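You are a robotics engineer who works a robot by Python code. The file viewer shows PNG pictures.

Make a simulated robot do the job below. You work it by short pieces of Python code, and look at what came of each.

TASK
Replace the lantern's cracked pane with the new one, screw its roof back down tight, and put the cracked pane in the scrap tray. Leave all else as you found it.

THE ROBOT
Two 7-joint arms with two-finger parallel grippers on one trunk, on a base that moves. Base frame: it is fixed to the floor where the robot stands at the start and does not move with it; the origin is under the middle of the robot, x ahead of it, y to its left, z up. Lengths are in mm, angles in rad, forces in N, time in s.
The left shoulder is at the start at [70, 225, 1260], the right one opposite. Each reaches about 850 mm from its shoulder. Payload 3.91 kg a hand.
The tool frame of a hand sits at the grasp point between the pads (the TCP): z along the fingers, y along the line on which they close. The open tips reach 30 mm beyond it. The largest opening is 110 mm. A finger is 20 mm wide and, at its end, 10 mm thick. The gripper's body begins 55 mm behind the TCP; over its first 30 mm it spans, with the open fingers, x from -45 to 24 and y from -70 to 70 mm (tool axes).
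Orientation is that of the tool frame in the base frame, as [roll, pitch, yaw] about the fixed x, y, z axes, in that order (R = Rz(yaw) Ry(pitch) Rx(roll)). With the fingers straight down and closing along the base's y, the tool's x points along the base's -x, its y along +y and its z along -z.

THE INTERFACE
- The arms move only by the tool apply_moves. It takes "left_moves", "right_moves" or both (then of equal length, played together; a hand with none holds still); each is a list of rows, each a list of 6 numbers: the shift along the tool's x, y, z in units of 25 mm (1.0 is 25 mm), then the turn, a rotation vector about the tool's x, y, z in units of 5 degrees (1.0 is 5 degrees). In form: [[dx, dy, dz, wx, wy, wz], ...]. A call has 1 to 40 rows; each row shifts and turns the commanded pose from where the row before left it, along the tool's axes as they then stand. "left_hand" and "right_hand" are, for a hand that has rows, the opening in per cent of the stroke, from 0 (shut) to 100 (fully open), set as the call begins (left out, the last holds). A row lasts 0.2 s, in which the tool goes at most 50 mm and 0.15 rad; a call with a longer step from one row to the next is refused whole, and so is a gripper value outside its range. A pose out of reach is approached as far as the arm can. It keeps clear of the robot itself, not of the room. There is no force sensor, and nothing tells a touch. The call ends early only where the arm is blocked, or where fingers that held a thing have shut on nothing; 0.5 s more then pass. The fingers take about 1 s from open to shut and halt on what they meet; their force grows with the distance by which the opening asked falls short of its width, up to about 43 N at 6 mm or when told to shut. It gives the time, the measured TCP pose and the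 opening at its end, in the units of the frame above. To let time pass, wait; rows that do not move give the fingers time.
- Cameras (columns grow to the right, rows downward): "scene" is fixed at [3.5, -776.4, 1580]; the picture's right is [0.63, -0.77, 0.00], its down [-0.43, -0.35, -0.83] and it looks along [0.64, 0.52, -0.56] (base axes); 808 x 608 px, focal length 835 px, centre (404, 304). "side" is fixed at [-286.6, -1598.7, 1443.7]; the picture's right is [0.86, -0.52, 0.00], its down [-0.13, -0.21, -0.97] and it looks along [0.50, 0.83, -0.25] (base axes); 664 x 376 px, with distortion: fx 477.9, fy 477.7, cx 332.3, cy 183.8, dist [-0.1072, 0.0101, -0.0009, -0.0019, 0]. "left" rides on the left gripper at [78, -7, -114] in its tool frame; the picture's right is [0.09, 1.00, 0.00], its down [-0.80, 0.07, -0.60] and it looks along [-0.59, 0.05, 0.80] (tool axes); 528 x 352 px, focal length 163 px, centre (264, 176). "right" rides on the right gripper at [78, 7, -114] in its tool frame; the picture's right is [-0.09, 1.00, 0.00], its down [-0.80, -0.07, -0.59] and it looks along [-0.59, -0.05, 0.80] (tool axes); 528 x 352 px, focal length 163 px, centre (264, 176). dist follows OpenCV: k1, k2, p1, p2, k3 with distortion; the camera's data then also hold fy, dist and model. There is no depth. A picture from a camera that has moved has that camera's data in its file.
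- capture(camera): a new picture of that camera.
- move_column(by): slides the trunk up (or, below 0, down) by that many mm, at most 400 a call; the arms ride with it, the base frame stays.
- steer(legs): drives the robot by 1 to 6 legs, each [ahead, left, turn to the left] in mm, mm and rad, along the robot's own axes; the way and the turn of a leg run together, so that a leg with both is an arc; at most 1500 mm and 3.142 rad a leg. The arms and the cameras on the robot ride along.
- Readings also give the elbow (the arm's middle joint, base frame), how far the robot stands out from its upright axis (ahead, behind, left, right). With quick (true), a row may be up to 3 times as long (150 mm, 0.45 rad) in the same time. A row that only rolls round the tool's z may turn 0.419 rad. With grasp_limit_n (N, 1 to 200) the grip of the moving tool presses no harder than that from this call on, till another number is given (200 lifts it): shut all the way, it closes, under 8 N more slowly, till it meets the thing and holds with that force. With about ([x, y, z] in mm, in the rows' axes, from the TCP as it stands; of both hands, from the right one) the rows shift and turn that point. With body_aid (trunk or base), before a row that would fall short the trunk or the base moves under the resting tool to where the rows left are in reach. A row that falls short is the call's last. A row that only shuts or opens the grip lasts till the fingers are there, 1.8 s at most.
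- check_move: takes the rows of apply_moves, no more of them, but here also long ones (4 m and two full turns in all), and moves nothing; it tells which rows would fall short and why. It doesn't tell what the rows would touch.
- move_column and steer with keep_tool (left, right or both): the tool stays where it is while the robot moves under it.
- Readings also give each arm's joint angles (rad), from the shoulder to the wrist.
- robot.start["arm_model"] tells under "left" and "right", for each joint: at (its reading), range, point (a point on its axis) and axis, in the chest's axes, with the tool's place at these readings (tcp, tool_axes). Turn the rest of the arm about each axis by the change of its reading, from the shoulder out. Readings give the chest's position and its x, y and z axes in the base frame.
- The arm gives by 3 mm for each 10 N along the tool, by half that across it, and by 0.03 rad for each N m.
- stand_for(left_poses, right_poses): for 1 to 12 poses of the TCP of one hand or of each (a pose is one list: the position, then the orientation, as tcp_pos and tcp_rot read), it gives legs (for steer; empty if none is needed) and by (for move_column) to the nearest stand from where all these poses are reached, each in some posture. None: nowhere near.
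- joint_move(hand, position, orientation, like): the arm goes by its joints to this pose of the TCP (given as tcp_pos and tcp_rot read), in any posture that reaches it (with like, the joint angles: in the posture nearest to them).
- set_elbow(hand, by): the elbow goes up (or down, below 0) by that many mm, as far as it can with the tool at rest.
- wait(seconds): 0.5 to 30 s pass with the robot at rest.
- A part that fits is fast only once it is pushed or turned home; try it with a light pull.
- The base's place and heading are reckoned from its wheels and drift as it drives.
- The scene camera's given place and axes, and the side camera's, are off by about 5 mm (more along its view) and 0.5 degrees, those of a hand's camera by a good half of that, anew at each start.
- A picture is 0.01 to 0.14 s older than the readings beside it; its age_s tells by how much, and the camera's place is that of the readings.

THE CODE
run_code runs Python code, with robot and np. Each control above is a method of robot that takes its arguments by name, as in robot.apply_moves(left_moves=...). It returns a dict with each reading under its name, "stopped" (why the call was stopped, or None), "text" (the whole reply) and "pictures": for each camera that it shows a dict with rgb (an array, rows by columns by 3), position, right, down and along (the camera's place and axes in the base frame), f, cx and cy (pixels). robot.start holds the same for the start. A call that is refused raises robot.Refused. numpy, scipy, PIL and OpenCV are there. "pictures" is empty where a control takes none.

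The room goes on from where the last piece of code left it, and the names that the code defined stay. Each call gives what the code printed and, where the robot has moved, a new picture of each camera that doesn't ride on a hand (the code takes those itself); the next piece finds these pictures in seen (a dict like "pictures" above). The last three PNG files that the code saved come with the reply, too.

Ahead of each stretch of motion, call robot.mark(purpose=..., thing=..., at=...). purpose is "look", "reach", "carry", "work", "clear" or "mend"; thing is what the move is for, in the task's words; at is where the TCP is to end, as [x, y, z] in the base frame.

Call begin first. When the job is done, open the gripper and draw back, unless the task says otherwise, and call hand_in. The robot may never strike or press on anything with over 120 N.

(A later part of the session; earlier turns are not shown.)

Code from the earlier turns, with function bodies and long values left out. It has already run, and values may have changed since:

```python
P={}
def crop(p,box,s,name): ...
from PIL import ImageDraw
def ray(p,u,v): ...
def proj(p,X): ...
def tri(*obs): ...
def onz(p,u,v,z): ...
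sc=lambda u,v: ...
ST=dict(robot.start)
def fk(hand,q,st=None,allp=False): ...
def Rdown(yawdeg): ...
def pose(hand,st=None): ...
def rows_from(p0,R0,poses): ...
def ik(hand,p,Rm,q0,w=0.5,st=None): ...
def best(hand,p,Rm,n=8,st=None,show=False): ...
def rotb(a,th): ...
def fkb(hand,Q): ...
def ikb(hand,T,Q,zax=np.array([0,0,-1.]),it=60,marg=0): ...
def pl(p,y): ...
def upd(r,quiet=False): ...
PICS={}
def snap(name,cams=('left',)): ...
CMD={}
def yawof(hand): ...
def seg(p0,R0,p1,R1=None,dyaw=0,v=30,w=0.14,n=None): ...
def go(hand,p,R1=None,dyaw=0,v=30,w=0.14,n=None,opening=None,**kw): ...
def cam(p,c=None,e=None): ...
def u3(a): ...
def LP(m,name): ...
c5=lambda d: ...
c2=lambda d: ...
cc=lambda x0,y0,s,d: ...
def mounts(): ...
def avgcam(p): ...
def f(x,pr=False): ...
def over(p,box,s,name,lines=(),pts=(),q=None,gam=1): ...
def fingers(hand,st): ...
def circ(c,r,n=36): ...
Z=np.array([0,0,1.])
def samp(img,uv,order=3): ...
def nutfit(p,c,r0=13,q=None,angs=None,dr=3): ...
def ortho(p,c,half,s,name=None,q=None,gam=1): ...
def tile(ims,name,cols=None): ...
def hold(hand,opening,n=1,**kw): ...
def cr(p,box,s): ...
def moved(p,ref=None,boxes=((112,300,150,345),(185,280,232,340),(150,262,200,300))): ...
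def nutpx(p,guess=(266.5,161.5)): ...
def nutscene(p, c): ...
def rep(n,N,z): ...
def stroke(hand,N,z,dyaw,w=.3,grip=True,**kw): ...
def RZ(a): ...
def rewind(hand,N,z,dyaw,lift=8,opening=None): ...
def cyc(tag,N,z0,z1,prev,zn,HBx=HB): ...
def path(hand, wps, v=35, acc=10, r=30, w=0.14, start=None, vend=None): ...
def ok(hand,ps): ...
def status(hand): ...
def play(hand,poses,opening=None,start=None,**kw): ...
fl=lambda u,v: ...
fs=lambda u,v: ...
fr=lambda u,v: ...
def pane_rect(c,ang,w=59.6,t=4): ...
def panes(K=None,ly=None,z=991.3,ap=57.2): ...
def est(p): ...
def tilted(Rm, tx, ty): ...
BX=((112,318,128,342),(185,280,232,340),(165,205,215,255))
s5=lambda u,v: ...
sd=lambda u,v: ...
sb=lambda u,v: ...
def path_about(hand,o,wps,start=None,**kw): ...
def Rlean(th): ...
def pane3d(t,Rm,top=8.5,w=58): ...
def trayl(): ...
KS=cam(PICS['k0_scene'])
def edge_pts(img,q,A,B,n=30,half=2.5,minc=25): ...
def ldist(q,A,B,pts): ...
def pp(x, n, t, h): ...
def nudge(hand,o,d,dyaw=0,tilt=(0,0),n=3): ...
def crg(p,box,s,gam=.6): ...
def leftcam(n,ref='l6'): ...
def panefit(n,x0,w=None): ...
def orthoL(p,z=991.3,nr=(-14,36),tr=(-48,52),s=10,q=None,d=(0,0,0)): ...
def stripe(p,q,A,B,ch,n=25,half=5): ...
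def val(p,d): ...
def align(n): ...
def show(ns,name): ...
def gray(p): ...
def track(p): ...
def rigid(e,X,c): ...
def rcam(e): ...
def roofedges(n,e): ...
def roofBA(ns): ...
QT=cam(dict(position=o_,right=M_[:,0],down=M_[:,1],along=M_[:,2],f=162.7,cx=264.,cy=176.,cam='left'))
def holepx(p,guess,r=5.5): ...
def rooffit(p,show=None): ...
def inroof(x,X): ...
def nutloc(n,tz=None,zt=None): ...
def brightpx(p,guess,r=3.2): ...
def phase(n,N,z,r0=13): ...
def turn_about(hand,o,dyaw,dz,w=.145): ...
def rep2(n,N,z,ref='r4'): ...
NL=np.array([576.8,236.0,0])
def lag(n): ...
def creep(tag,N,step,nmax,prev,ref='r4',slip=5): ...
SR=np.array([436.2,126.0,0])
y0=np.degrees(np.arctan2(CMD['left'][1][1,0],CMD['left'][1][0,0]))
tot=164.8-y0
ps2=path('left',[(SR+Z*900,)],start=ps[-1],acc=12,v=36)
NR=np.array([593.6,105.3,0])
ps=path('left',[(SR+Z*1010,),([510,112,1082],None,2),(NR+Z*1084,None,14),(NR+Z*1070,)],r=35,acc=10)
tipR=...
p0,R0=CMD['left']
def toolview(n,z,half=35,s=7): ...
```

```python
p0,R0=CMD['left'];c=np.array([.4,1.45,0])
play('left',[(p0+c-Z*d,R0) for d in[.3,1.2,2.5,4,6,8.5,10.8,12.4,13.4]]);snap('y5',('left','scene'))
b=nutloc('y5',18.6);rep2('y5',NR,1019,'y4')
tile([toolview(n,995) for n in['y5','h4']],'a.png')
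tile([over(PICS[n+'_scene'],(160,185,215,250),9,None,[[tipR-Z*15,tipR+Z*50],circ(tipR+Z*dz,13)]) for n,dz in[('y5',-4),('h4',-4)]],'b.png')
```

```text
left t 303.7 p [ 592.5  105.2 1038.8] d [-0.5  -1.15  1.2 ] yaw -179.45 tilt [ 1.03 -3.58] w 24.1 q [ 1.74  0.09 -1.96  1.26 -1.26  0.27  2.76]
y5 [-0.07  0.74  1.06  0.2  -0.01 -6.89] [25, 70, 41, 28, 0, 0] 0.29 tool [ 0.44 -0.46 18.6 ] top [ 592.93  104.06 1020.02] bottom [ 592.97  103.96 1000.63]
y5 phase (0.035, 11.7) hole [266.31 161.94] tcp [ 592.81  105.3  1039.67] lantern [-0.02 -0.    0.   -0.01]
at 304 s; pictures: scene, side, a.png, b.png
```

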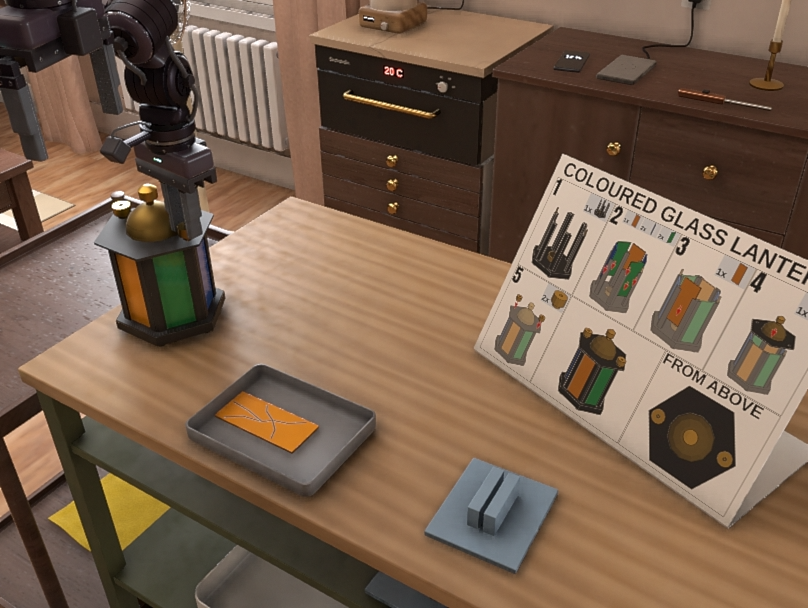

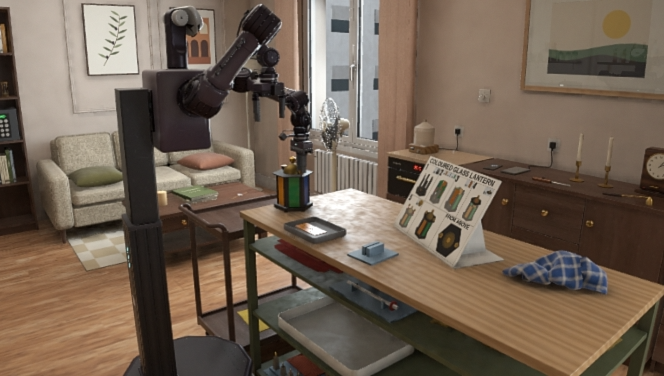

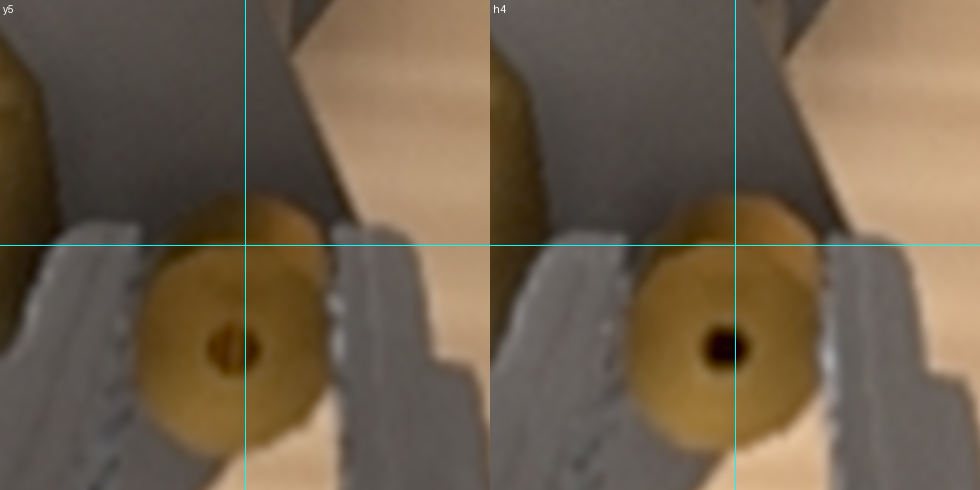

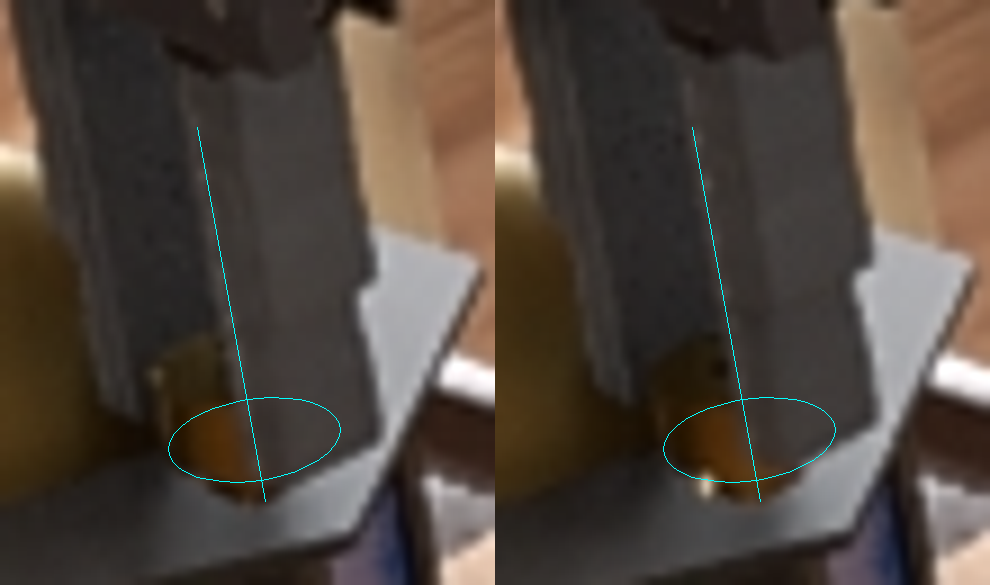

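```python
robot.mark(purpose='work',thing="screw the right nut down on the roof",at=[593.3,105.3,1035])
NRc=CMD['left'][0]*[1,1,0]+[.2,-.4,0]
stroke('left',NRc,CMD['left'][0][2]-1.4,-324,grip=False,w=.2);snap('y6',('left','scene'));rep2('y6',NR,1018,'y4')
p0,R0=CMD['left'];dz=est(PICS['y6_left'])[0][2]-p0[2];print(dz)
play('left',[(p0+Z*d*(np.clip(dz,0,2)+2.2),R0) for d in[.5,1]]);snap('y7',('left','scene'));rep2('y7',NR,1018,'y4')
print('nut shift px',moved(PICS['y7_scene'],PICS['y6_scene'],((178,221,194,236),)),nutscene(PICS['y6_scene'],NR+Z*1017),nutscene(PICS['y7_scene'],NR+Z*1017))
tile([over(PICS[n+'_scene'],(165,207,210,252),8,None,[],[tipR+Z*5]) for n in['y6','y7','h3']],'b.png')
```

```text
left t 310.1 p [ 594.   105.  1037.8] d [ 0.8  -0.95  1.6 ] yaw -143.07 tilt [ 1.76 -0.67] w 24.1 q [ 1.97 -0.04 -2.35  1.37 -0.85  0.54 -2.62]
y6 phase (0.066, 25.2) hole [266.39 161.95] tcp [ 592.59  104.71 1037.93] lantern [-0.02  0.01 -0.02  0.05]
1.7260619156654684
left t 310.7 p [ 594.   105.  1037.8] d [ 0.8  -0.95 -2.33] yaw -143.07 tilt [ 1.76 -0.67] w 24.1 q [ 1.98 -0.04 -2.34  1.38 -0.85  0.53 -2.62]
y7 phase (0.062, 25.3) hole [266.42 161.95] tcp [ 592.57  104.72 1037.92] lantern [-0.01  0.01 -0.01  0.05]
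nut shift px [-0.18  0.01] (1016.59, 122.3) (1016.6, 119.5)
at 311 s; pictures: scene, side, b.png
```

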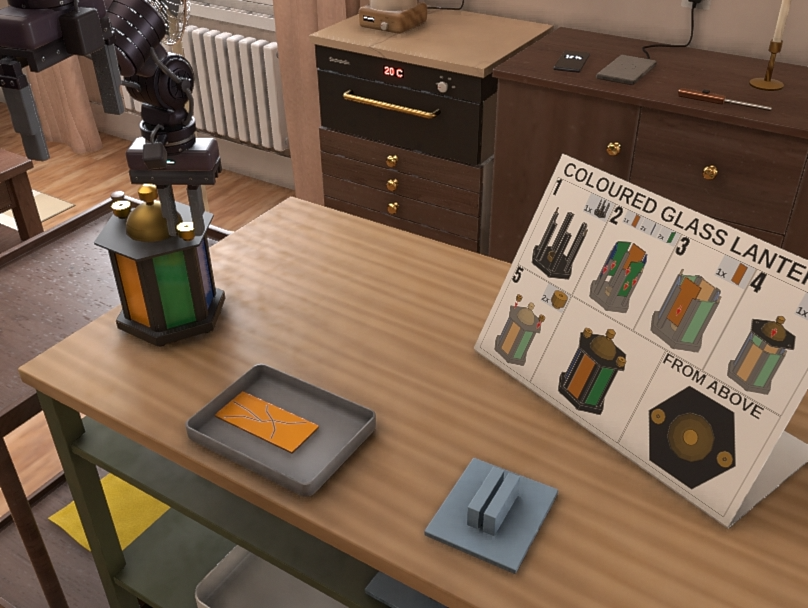

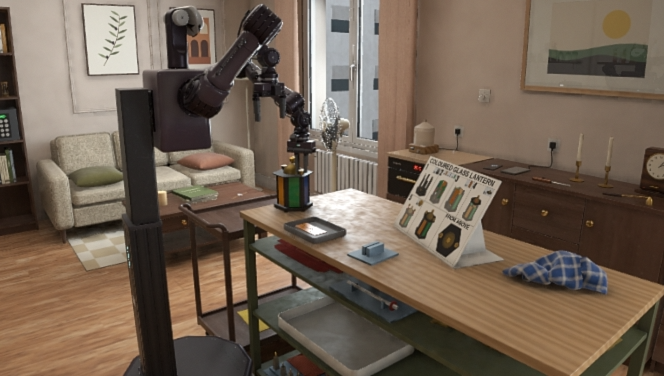

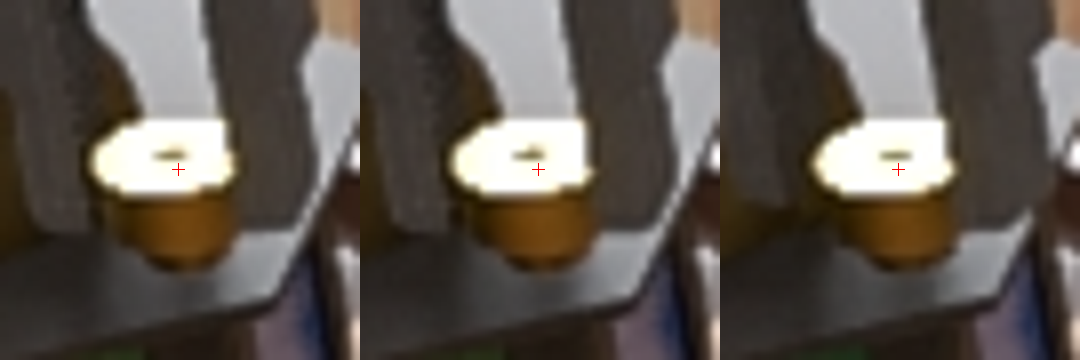

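```python
NRc=np.array([593.3,105.3,0]);CMD['left']=(CMD['left'][0]+[0,-.3,0],CMD['left'][1])
def resync(n,g=.6):
    snap(n,('left',));d=est(PICS[n+'_left'])[0]-CMD['left'][0];CMD['left']=(CMD['left'][0]+d*[.3,.3,g],CMD['left'][1]);print('   sync',d)
ph0=25.2
for i,z in[(2,1037.8),(3,1037.0),(4,1036.3)]:
    hold('left',31);resync('z%d0'%i);rewind('left',NRc,z,324)
    hold('left',0,grasp_limit_n=13);stroke('left',NRc,z-.9,-324,grip=False);n='z%db'%i;snap(n,('left','scene'));rep2(n,NR,z-21,'y4');print('lag',lag(n),nutscene(PICS[n+'_scene'],NR+Z*1016))
    assert np.abs(moved(PICS[n+'_scene'],PICS['y4_scene'],BX[:2])).max()<1
    ph=phase(n,NR,z-21)[1];sl=(ph-ph0-6+15)%30-15;ph0=ph;print('slip',sl)
if abs(sl)<4:
    hold('left',31);resync('z50');rewind('left',NRc,1035.6,216);snap('z5a',('left','scene'));rep2('z5a',NR,1015,'y4');print('lag',lag('z5a'))
    hold('left',0);stroke('left',NRc,1035.2,-125,grip=False,w=.2);snap('z5b',('left','scene'));rep2('z5b',NR,1015,'y4');print('lag',lag('z5b'))
    tile([cr(PICS[n+'_left'],(241,135,291,185),8) for n in['z4b','z5a','z5b']],'a.png')
```

```text
left t 311.9 p [ 592.1  105.2 1041.9] d [-1.1  -0.45  1.77] yaw -143.07 tilt [1.16 0.13] w 31.1 q [ 1.98 -0.04 -2.34  1.38 -0.85  0.54 -2.62]
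   sync [-1.29  0.36  1.74]
left t 315.9 p [ 593.1  106.3 1037.5] d [-0.2  1.  -0.3] yaw -179.28 tilt [ 1.03 -2.58] w 31.1 q [ 1.71  0.09 -1.93  1.25 -1.28  0.24  2.75]
left t 317.1 p [ 594.4  105.1 1037.1] d [ 1.1 -0.2 -0.7] yaw -179.22 tilt [-1.98 -1.62] w 24.3 q [ 1.71  0.09 -1.93  1.24 -1.28  0.24  2.75]
left t 321.4 p [ 593.5  103.9 1035.7] d [ 0.2 -1.4 -1.2] yaw -143.47 tilt [4.76 0.3 ] w 24.3 q [ 1.99 -0.05 -2.36  1.38 -0.83  0.54 -2.61]
z2b phase (0.115, 0.3) hole [266.49 161.56] tcp [ 592.36  105.14 1036.48] lantern [-0.09  0.04 -0.02  0.12]
lag -0.27 (1015.74, 127.7)
slip -0.8999999999999986
left t 322.4 p [ 593.4  104.9 1037.7] d [ 0.1 -0.4  0.8] yaw -142.95 tilt [1.84 0.88] w 31.0 q [ 1.99 -0.05 -2.36  1.38 -0.83  0.55 -2.6 ]
   sync [-0.34 -0.22  1.24]
left t 326.4 p [ 593.4  105.2 1036.2] d [ 0.1 -0.1 -0.8] yaw -178.99 tilt [-2.06  3.56] w 31.0 q [ 1.7   0.09 -1.91  1.23 -1.3   0.22  2.74]
left t 327.6 p [ 594.1  105.2 1038. ] d [ 0.8 -0.1  1. ] yaw -178.93 tilt [-2.97 -1.65] w 24.4 q [ 1.7   0.09 -1.91  1.24 -1.3   0.22  2.74]
left t 332.0 p [ 593.6  104.8 1035. ] d [ 0.3 -0.5 -1.1] yaw -142.95 tilt [ 2.36 -1.47] w 24.4 q [ 1.97 -0.04 -2.35  1.37 -0.85  0.53 -2.61]
z3b phase (0.127, 6.1) hole [266.43 161.5 ] tcp [ 593.32  105.45 1036.46] lantern [-0.08  0.03 -0.03  0.09]
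lag 0.21 (1014.89, 123.2)
slip -0.1999999999999993
left t 333.1 p [ 592.5  105.8 1036.7] d [-0.8  0.5  0.6] yaw -143.18 tilt [1.25 1.67] w 31.4 q [ 1.98 -0.04 -2.35  1.37 -0.85  0.53 -2.61]
   sync [-1.64  0.78  0.99]
left t 336.9 p [ 594.7  106.1 1034.9] d [ 1.4  0.8 -1.4] yaw -178.76 tilt [-5.03  1.48] w 31.4 q [ 1.69  0.09 -1.9   1.23 -1.31  0.22  2.74]
left t 338.3 p [ 594.9  105.7 1035.4] d [ 1.6  0.4 -0.9] yaw -178.82 tilt [-1.95 -2.63] w 24.6 q [ 1.69  0.09 -1.9   1.23 -1.31  0.21  2.74]
left t 342.6 p [ 594.5  106.  1034.7] d [ 1.2  0.7 -0.7] yaw -143.18 tilt [-1.35  3.48] w 24.6 q [ 1.97 -0.04 -2.35  1.36 -0.85  0.54 -2.62]
z4b phase (0.147, 13.6) hole [266.6  160.77] tcp [ 593.92  106.27 1035.41] lantern [-0.09  0.03 -0.01  0.1 ]
lag -0.05 (1014.16, 126.3)
slip 1.5
left t 344.0 p [ 594.8  105.1 1037.4] d [ 1.5 -0.2  2. ] yaw -142.90 tilt [-1.56  2.07] w 31.3 q [ 1.97 -0.04 -2.35  1.36 -0.86  0.54 -2.62]
   sync [0.86 0.17 2.55]
left t 347.0 p [ 592.2  104.8 1033.6] d [-1.1 -0.5 -2. ] yaw 72.65 tilt [-3.79  3.28] w 31.3 q [ 1.7   0.09 -1.93  1.24 -1.28  0.23  0.86]
z5a phase (0.077, 9.8) hole [267.12 163.24] tcp [ 591.88  105.34 1034.16] lantern [-0.09  0.02 -0.03  0.07]
lag -0.14
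left t 348.3 p [ 594.1  105.4 1033.4] d [ 0.8  0.1 -2.2] yaw 73.17 tilt [ 0.28 -1.13] w 24.3 q [ 1.7   0.09 -1.92  1.24 -1.28  0.23  0.87]
left t 351.0 p [ 593.9  104.7 1033.6] d [ 0.6 -0.6 -1.6] yaw -52.14 tilt [-2.4 -4.4] w 24.3 q [ 1.91  0.   -2.26  1.34 -0.96  0.48 -1.1 ]
z5b phase (0.09, 8.9) hole [266.47 162.34] tcp [ 593.31  104.74 1034.62] lantern [-0.09  0.02 -0.04  0.14]
lag 0.04
at 351 s; pictures: scene, side, a.png
```

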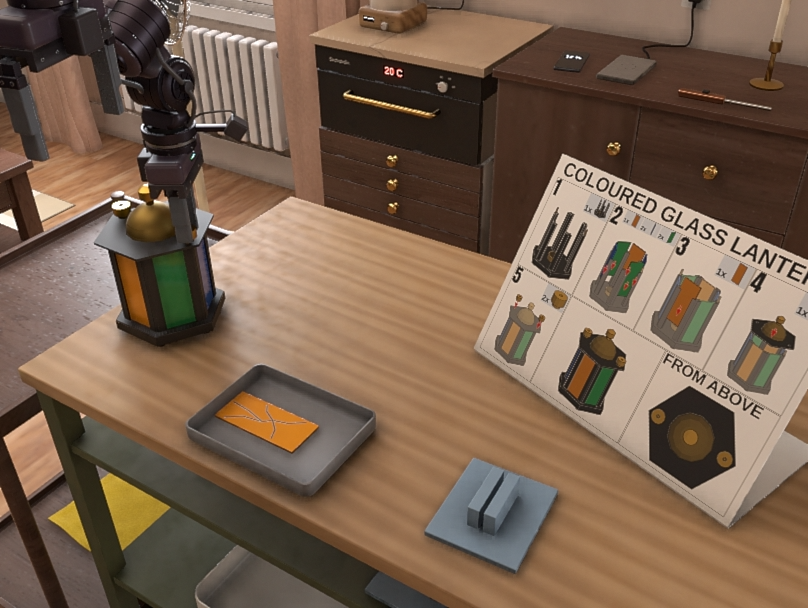

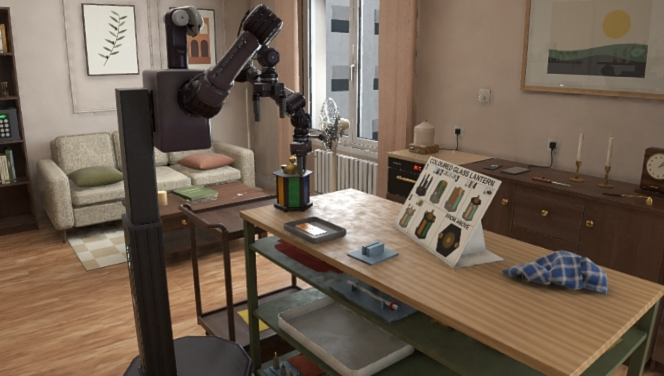

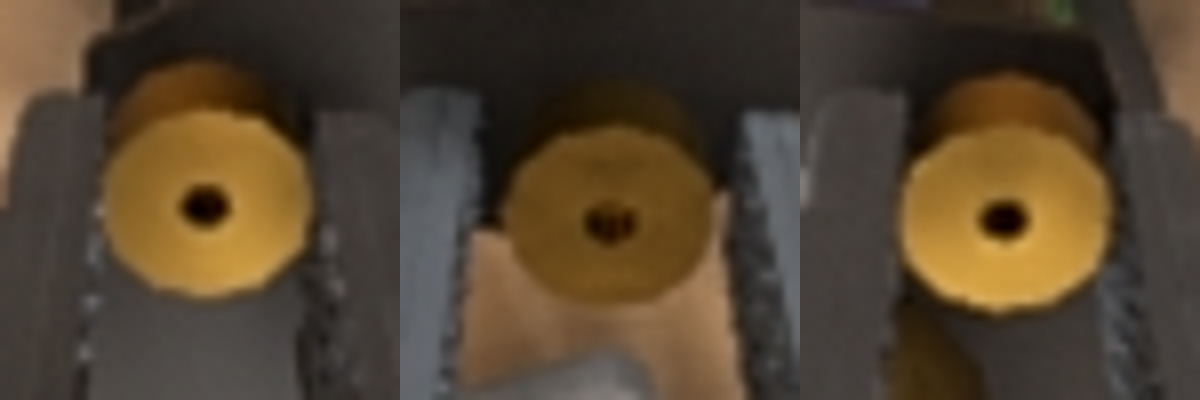

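```python
hold('left',0,grasp_limit_n=40);tot=0
for k,step in enumerate([14,10,8,7,6,6,6,6,6,6]):
    n='za%d'%k;p0,R0=CMD['left'];tot+=step
    play('left',seg(p0,R0,p0,None,-step,w=.1));snap(n,('left','scene'))
    a,ph=phase(n,NR,1014.5);s=(ph-(8.8-tot)+8)%30-8;m=moved(PICS[n+'_scene'],PICS['y4_scene'],BX[:2])
    print('   ',n,1421+tot,'phase',ph,a,'slip %.1f'%s,'lag',lag(n),'lantern',m)
    if s>6 or np.abs(m).max()>.6 or lag(n)>.9: break
last=n
tile([cr(PICS[n+'_left'],(241,135,291,185),8) for n in['z5b',last]],'a.png')
```

```text
left t 351.8 p [ 593.9  104.7 1033.6] d [ 0.6 -0.6 -1.6] yaw -52.31 tilt [-0.4  -5.36] w 23.9 q [ 1.91  0.   -2.26  1.35 -0.96  0.48 -1.11]
left t 352.8 p [ 593.8  104.7 1033.6] d [ 0.5 -0.6 -1.6] yaw -66.46 tilt [-0.38 -5.62] w 23.9 q [ 1.91  0.   -2.25  1.34 -0.96  0.48 -1.36]
    za0 1435 phase 24.1 0.098 slip -0.7 lag -0.27 lantern [-0.07  0.01 -0.04  0.15]
left t 353.7 p [ 593.7  104.6 1033.5] d [ 0.4 -0.7 -1.7] yaw -76.26 tilt [-2.04 -2.56] w 23.9 q [ 1.9   0.01 -2.24  1.34 -0.98  0.46 -1.54]
    za1 1445 phase 14.3 0.109 slip -0.5 lag -0.09 lantern [-0.09  0.04 -0.04  0.15]
left t 354.4 p [ 593.6  104.6 1033.5] d [ 0.3 -0.7 -1.7] yaw -84.28 tilt [-1.29 -3.14] w 23.9 q [ 1.92 -0.   -2.26  1.34 -0.95  0.48 -1.66]
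    za2 1453 phase 6.2 0.107 slip -0.6 lag -0.05 lantern [-0.09  0.02 -0.01  0.16]
left t 355.3 p [ 593.5  104.7 1033.5] d [ 0.2 -0.6 -1.7] yaw -91.04 tilt [-1.63 -1.97] w 23.9 q [ 1.91 -0.   -2.26  1.34 -0.95  0.48 -1.78]
    za3 1460 phase 29.0 0.098 slip -0.8 lag 0.16 lantern [-0.11  0.04 -0.05  0.15]
left t 356.0 p [ 593.4  104.8 1033.5] d [ 0.1 -0.5 -1.7] yaw -96.72 tilt [-1.82 -1.8 ] w 23.9 q [ 1.91  0.   -2.25  1.34 -0.96  0.47 -1.89]
    za4 1466 phase 23.5 0.074 slip -0.3 lag 0.47 lantern [-0.14  0.03 -0.06  0.17]
left t 356.7 p [ 593.4  104.9 1033.5] d [ 0.1 -0.4 -1.7] yaw -102.33 tilt [-0.37  1.1 ] w 23.9 q [ 1.9   0.   -2.25  1.33 -0.97  0.47 -1.99]
    za5 1472 phase 20.4 0.089 slip 2.6 lag 0.88 lantern [-0.15  0.06 -0.06  0.15]
left t 357.4 p [ 593.4  105.  1033.6] d [ 0.1 -0.3 -1.6] yaw -108.23 tilt [-3.73  0.17] w 24.1 q [ 1.92 -0.01 -2.27  1.34 -0.95  0.49 -2.08]
    za6 1478 phase 17.4 0.066 slip 5.6 lag 0.95 lantern [-0.13  0.05 -0.05  0.18]
at 357 s; pictures: scene, side, a.png
```

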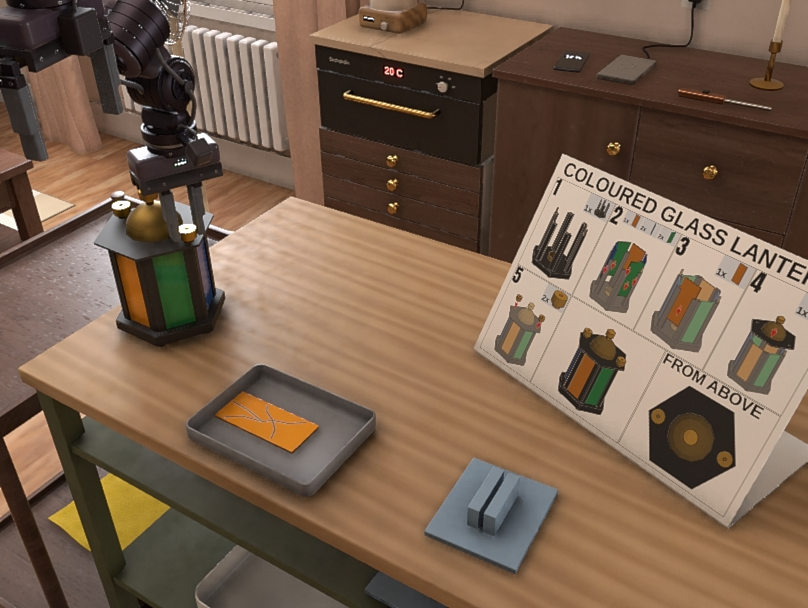

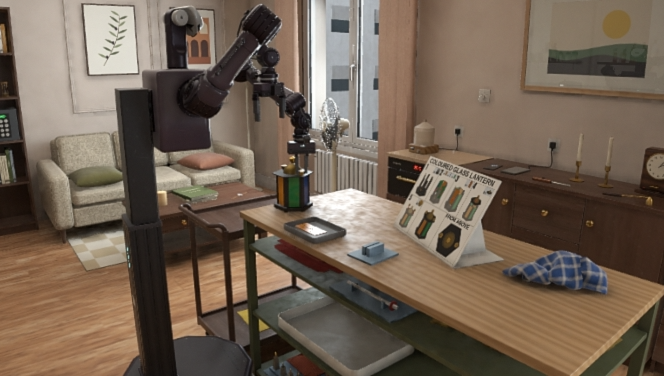

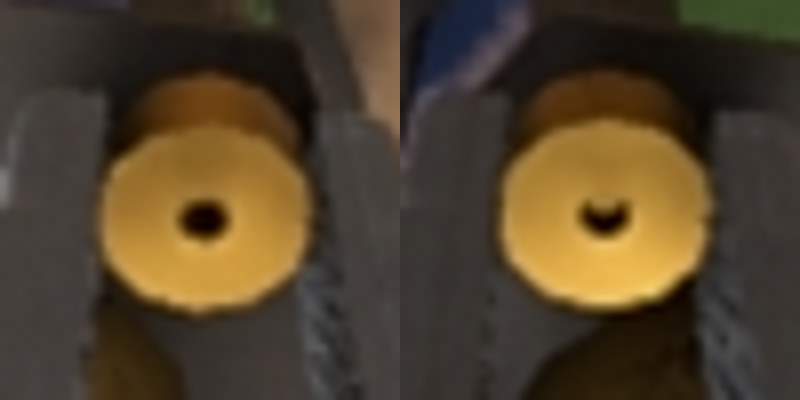

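```python
robot.mark(purpose='clear',thing="right nut and lantern",at=[480,370,1200])
hold('left',30.5);snap('zb',('left','scene'));rep2('zb',NR,1014.5,'y4')
p0,R0=CMD['left']
ps=path('left',[(p0+Z*115,),([480,370,1200],)],v=40,acc=11,r=40)
k=next(i for i,(p,_) in enumerate(ps) if p[2]>1100)+1;print(k,ps[k-1][0])
if ok('left',ps):
    play('left',ps[:k]);snap('zc',('left',));play('left',ps[k:],opening=110);snap('zd',('left','scene','side','right'))
    tile([cr(p,(85,175,235,350),5) for p in[P['scene'],PICS['zd_scene']]],'a.png')
    tile([cr(PICS['zd_left'],(40,0,488,200),3)],'b.png')
    tile([cr(p,(250,145,410,275),4) for p in[P['side'],PICS['zd_side']]],'c.png')
    print('nutL,nutR,dome,base,tray,stand',moved(PICS['zd_scene'],P['scene'],((112,201,130,219),(177,222,198,243),(132,203,175,243),(185,280,232,340),(340,395,380,445),(420,500,470,560))))
    for k_,N in(('L',NL),('R',NR)): co,H=nutfit(PICS['zc_left'],N+Z*1014.4);print(k_,co,H[12])
```

```text
left t 358.5 p [ 592.7  105.8 1034.5] d [-0.6  0.5 -0.7] yaw -108.92 tilt [-4.34  1.49] w 29.9 q [ 1.92 -0.01 -2.27  1.34 -0.95  0.49 -2.09]
zb phase (0.137, 16.2) hole [266.28 160.83] tcp [ 592.59  106.71 1035.4 ] lantern [-0.16  0.05 -0.04  0.17]
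4 [ 591.83  108.73 1131.7 ]
14 every row is in reach
left t 359.9 p [ 592.1  109.8 1130.4] d [ 0.27  1.07 -1.3 ] yaw -108.92 tilt [-3.1  -1.05] w 29.9 q [ 2.11  0.04 -2.2   1.4  -1.06  0.63 -2.12]
left t 363.0 p [ 479.5  370.6 1197.4] d [-0.5  0.6 -2.6] yaw -108.86 tilt [-1.53 -2.65] w 109.9 q [ 2.57  0.89 -2.38  2.06 -1.35  0.52 -2.49]
nutL,nutR,dome,base,tray,stand [-0.2  -0.03 -0.58  0.21 -0.71 -0.08 -0.34  0.17  0.04 -0.01 -0.67 -0.31]
L [11.91  0.17  0.28] (np.float64(0.23), np.float64(-1.4))
R [13.28 -0.41 -0.15] (np.float64(0.03), np.float64(-14.3))
at 363 s; pictures: scene, side, a.png, b.png, c.png
```

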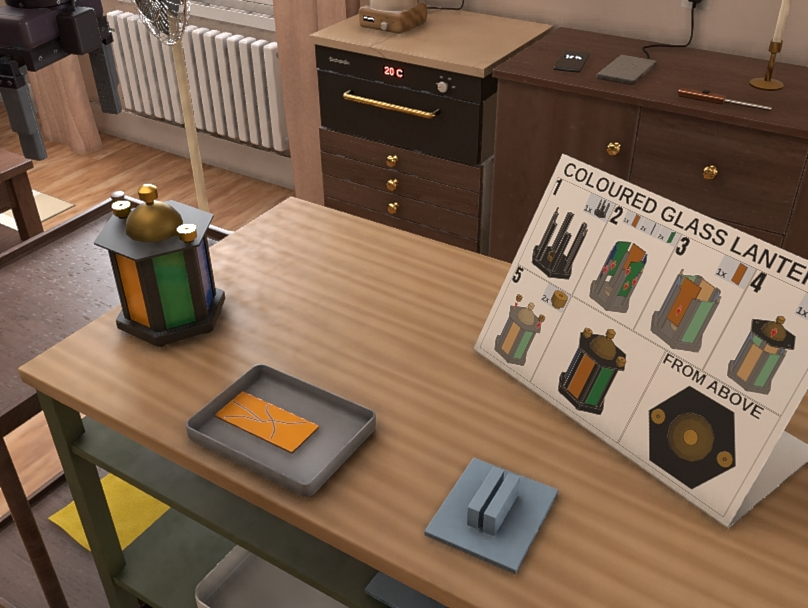

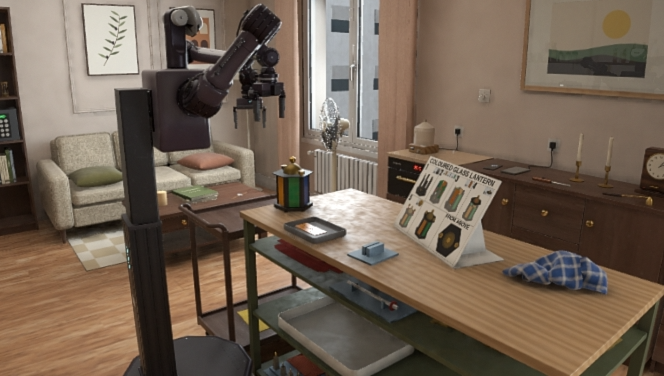

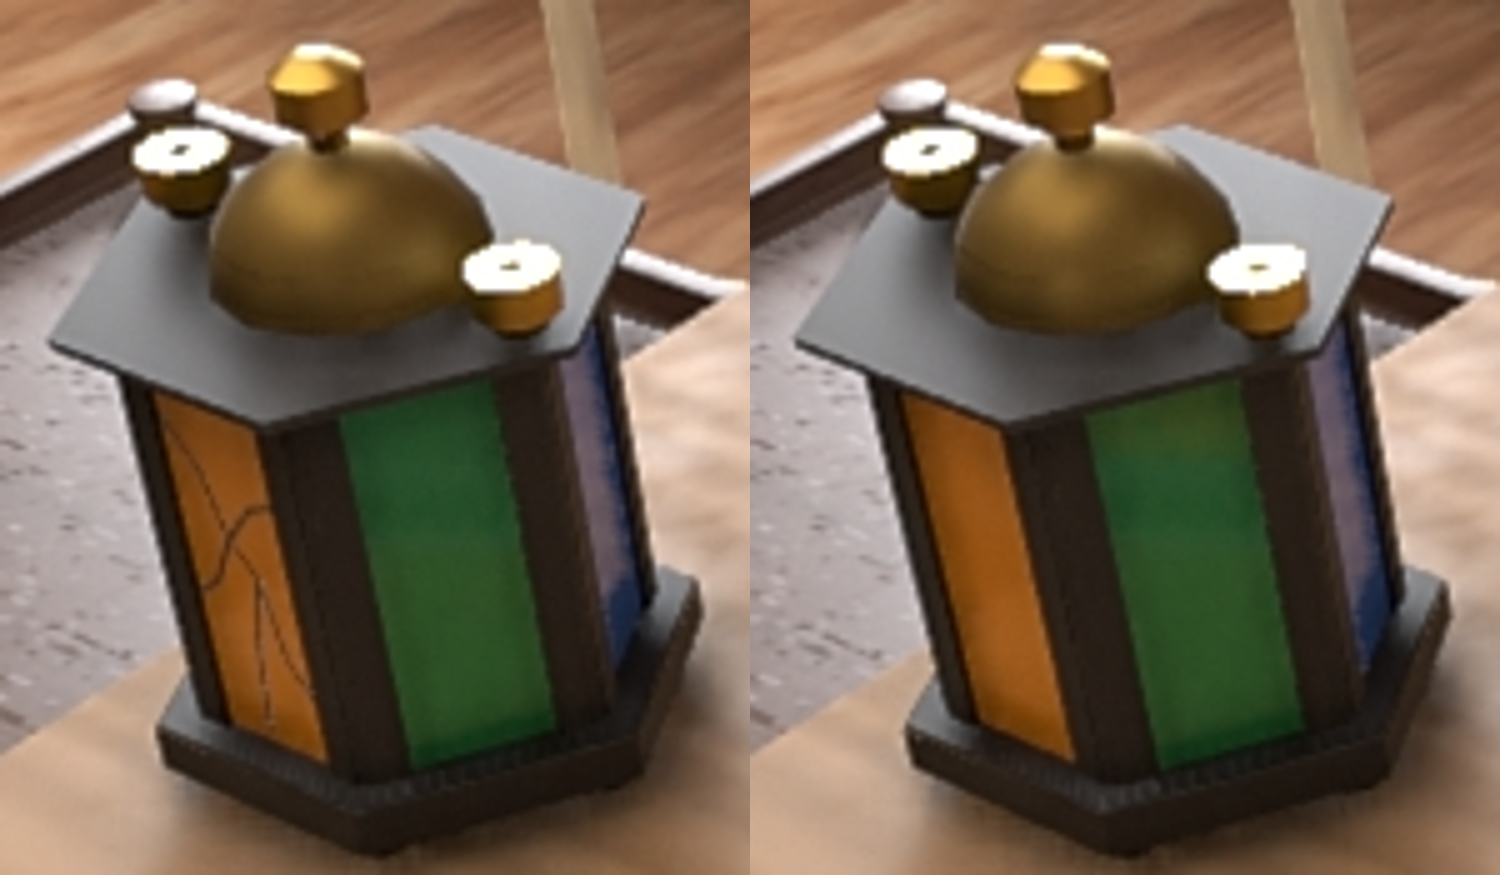

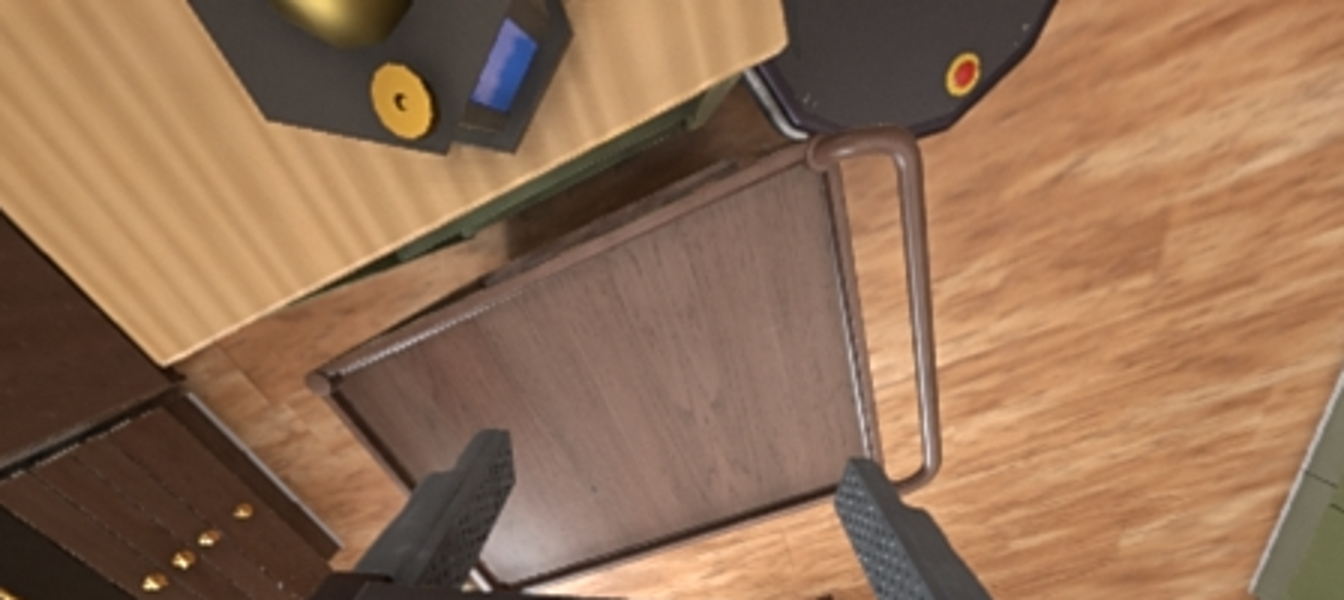

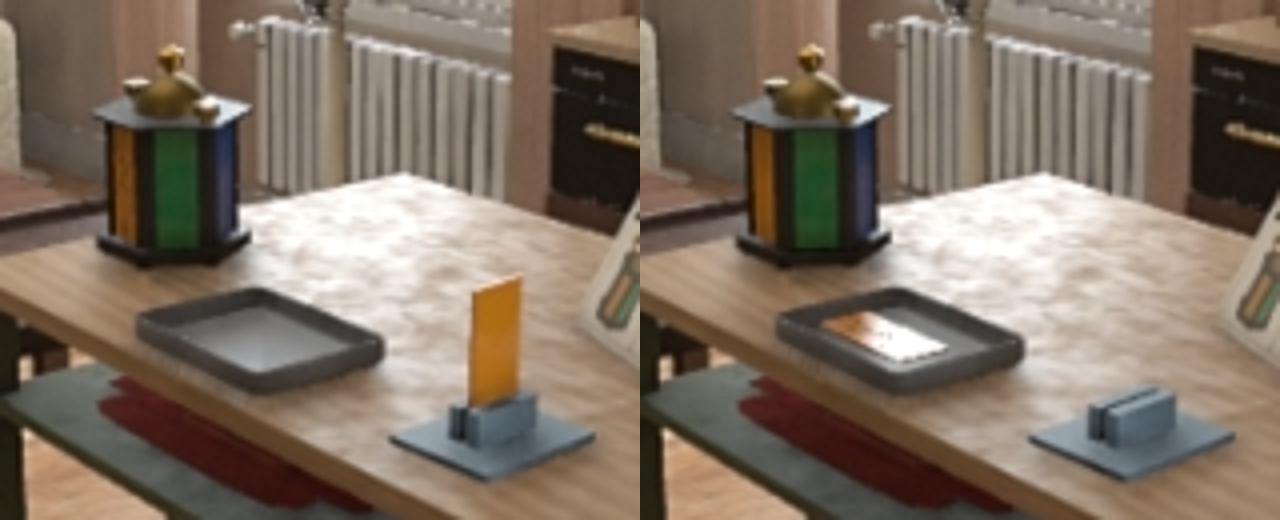

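Request:
hand_in()

```text
Handed in.
```

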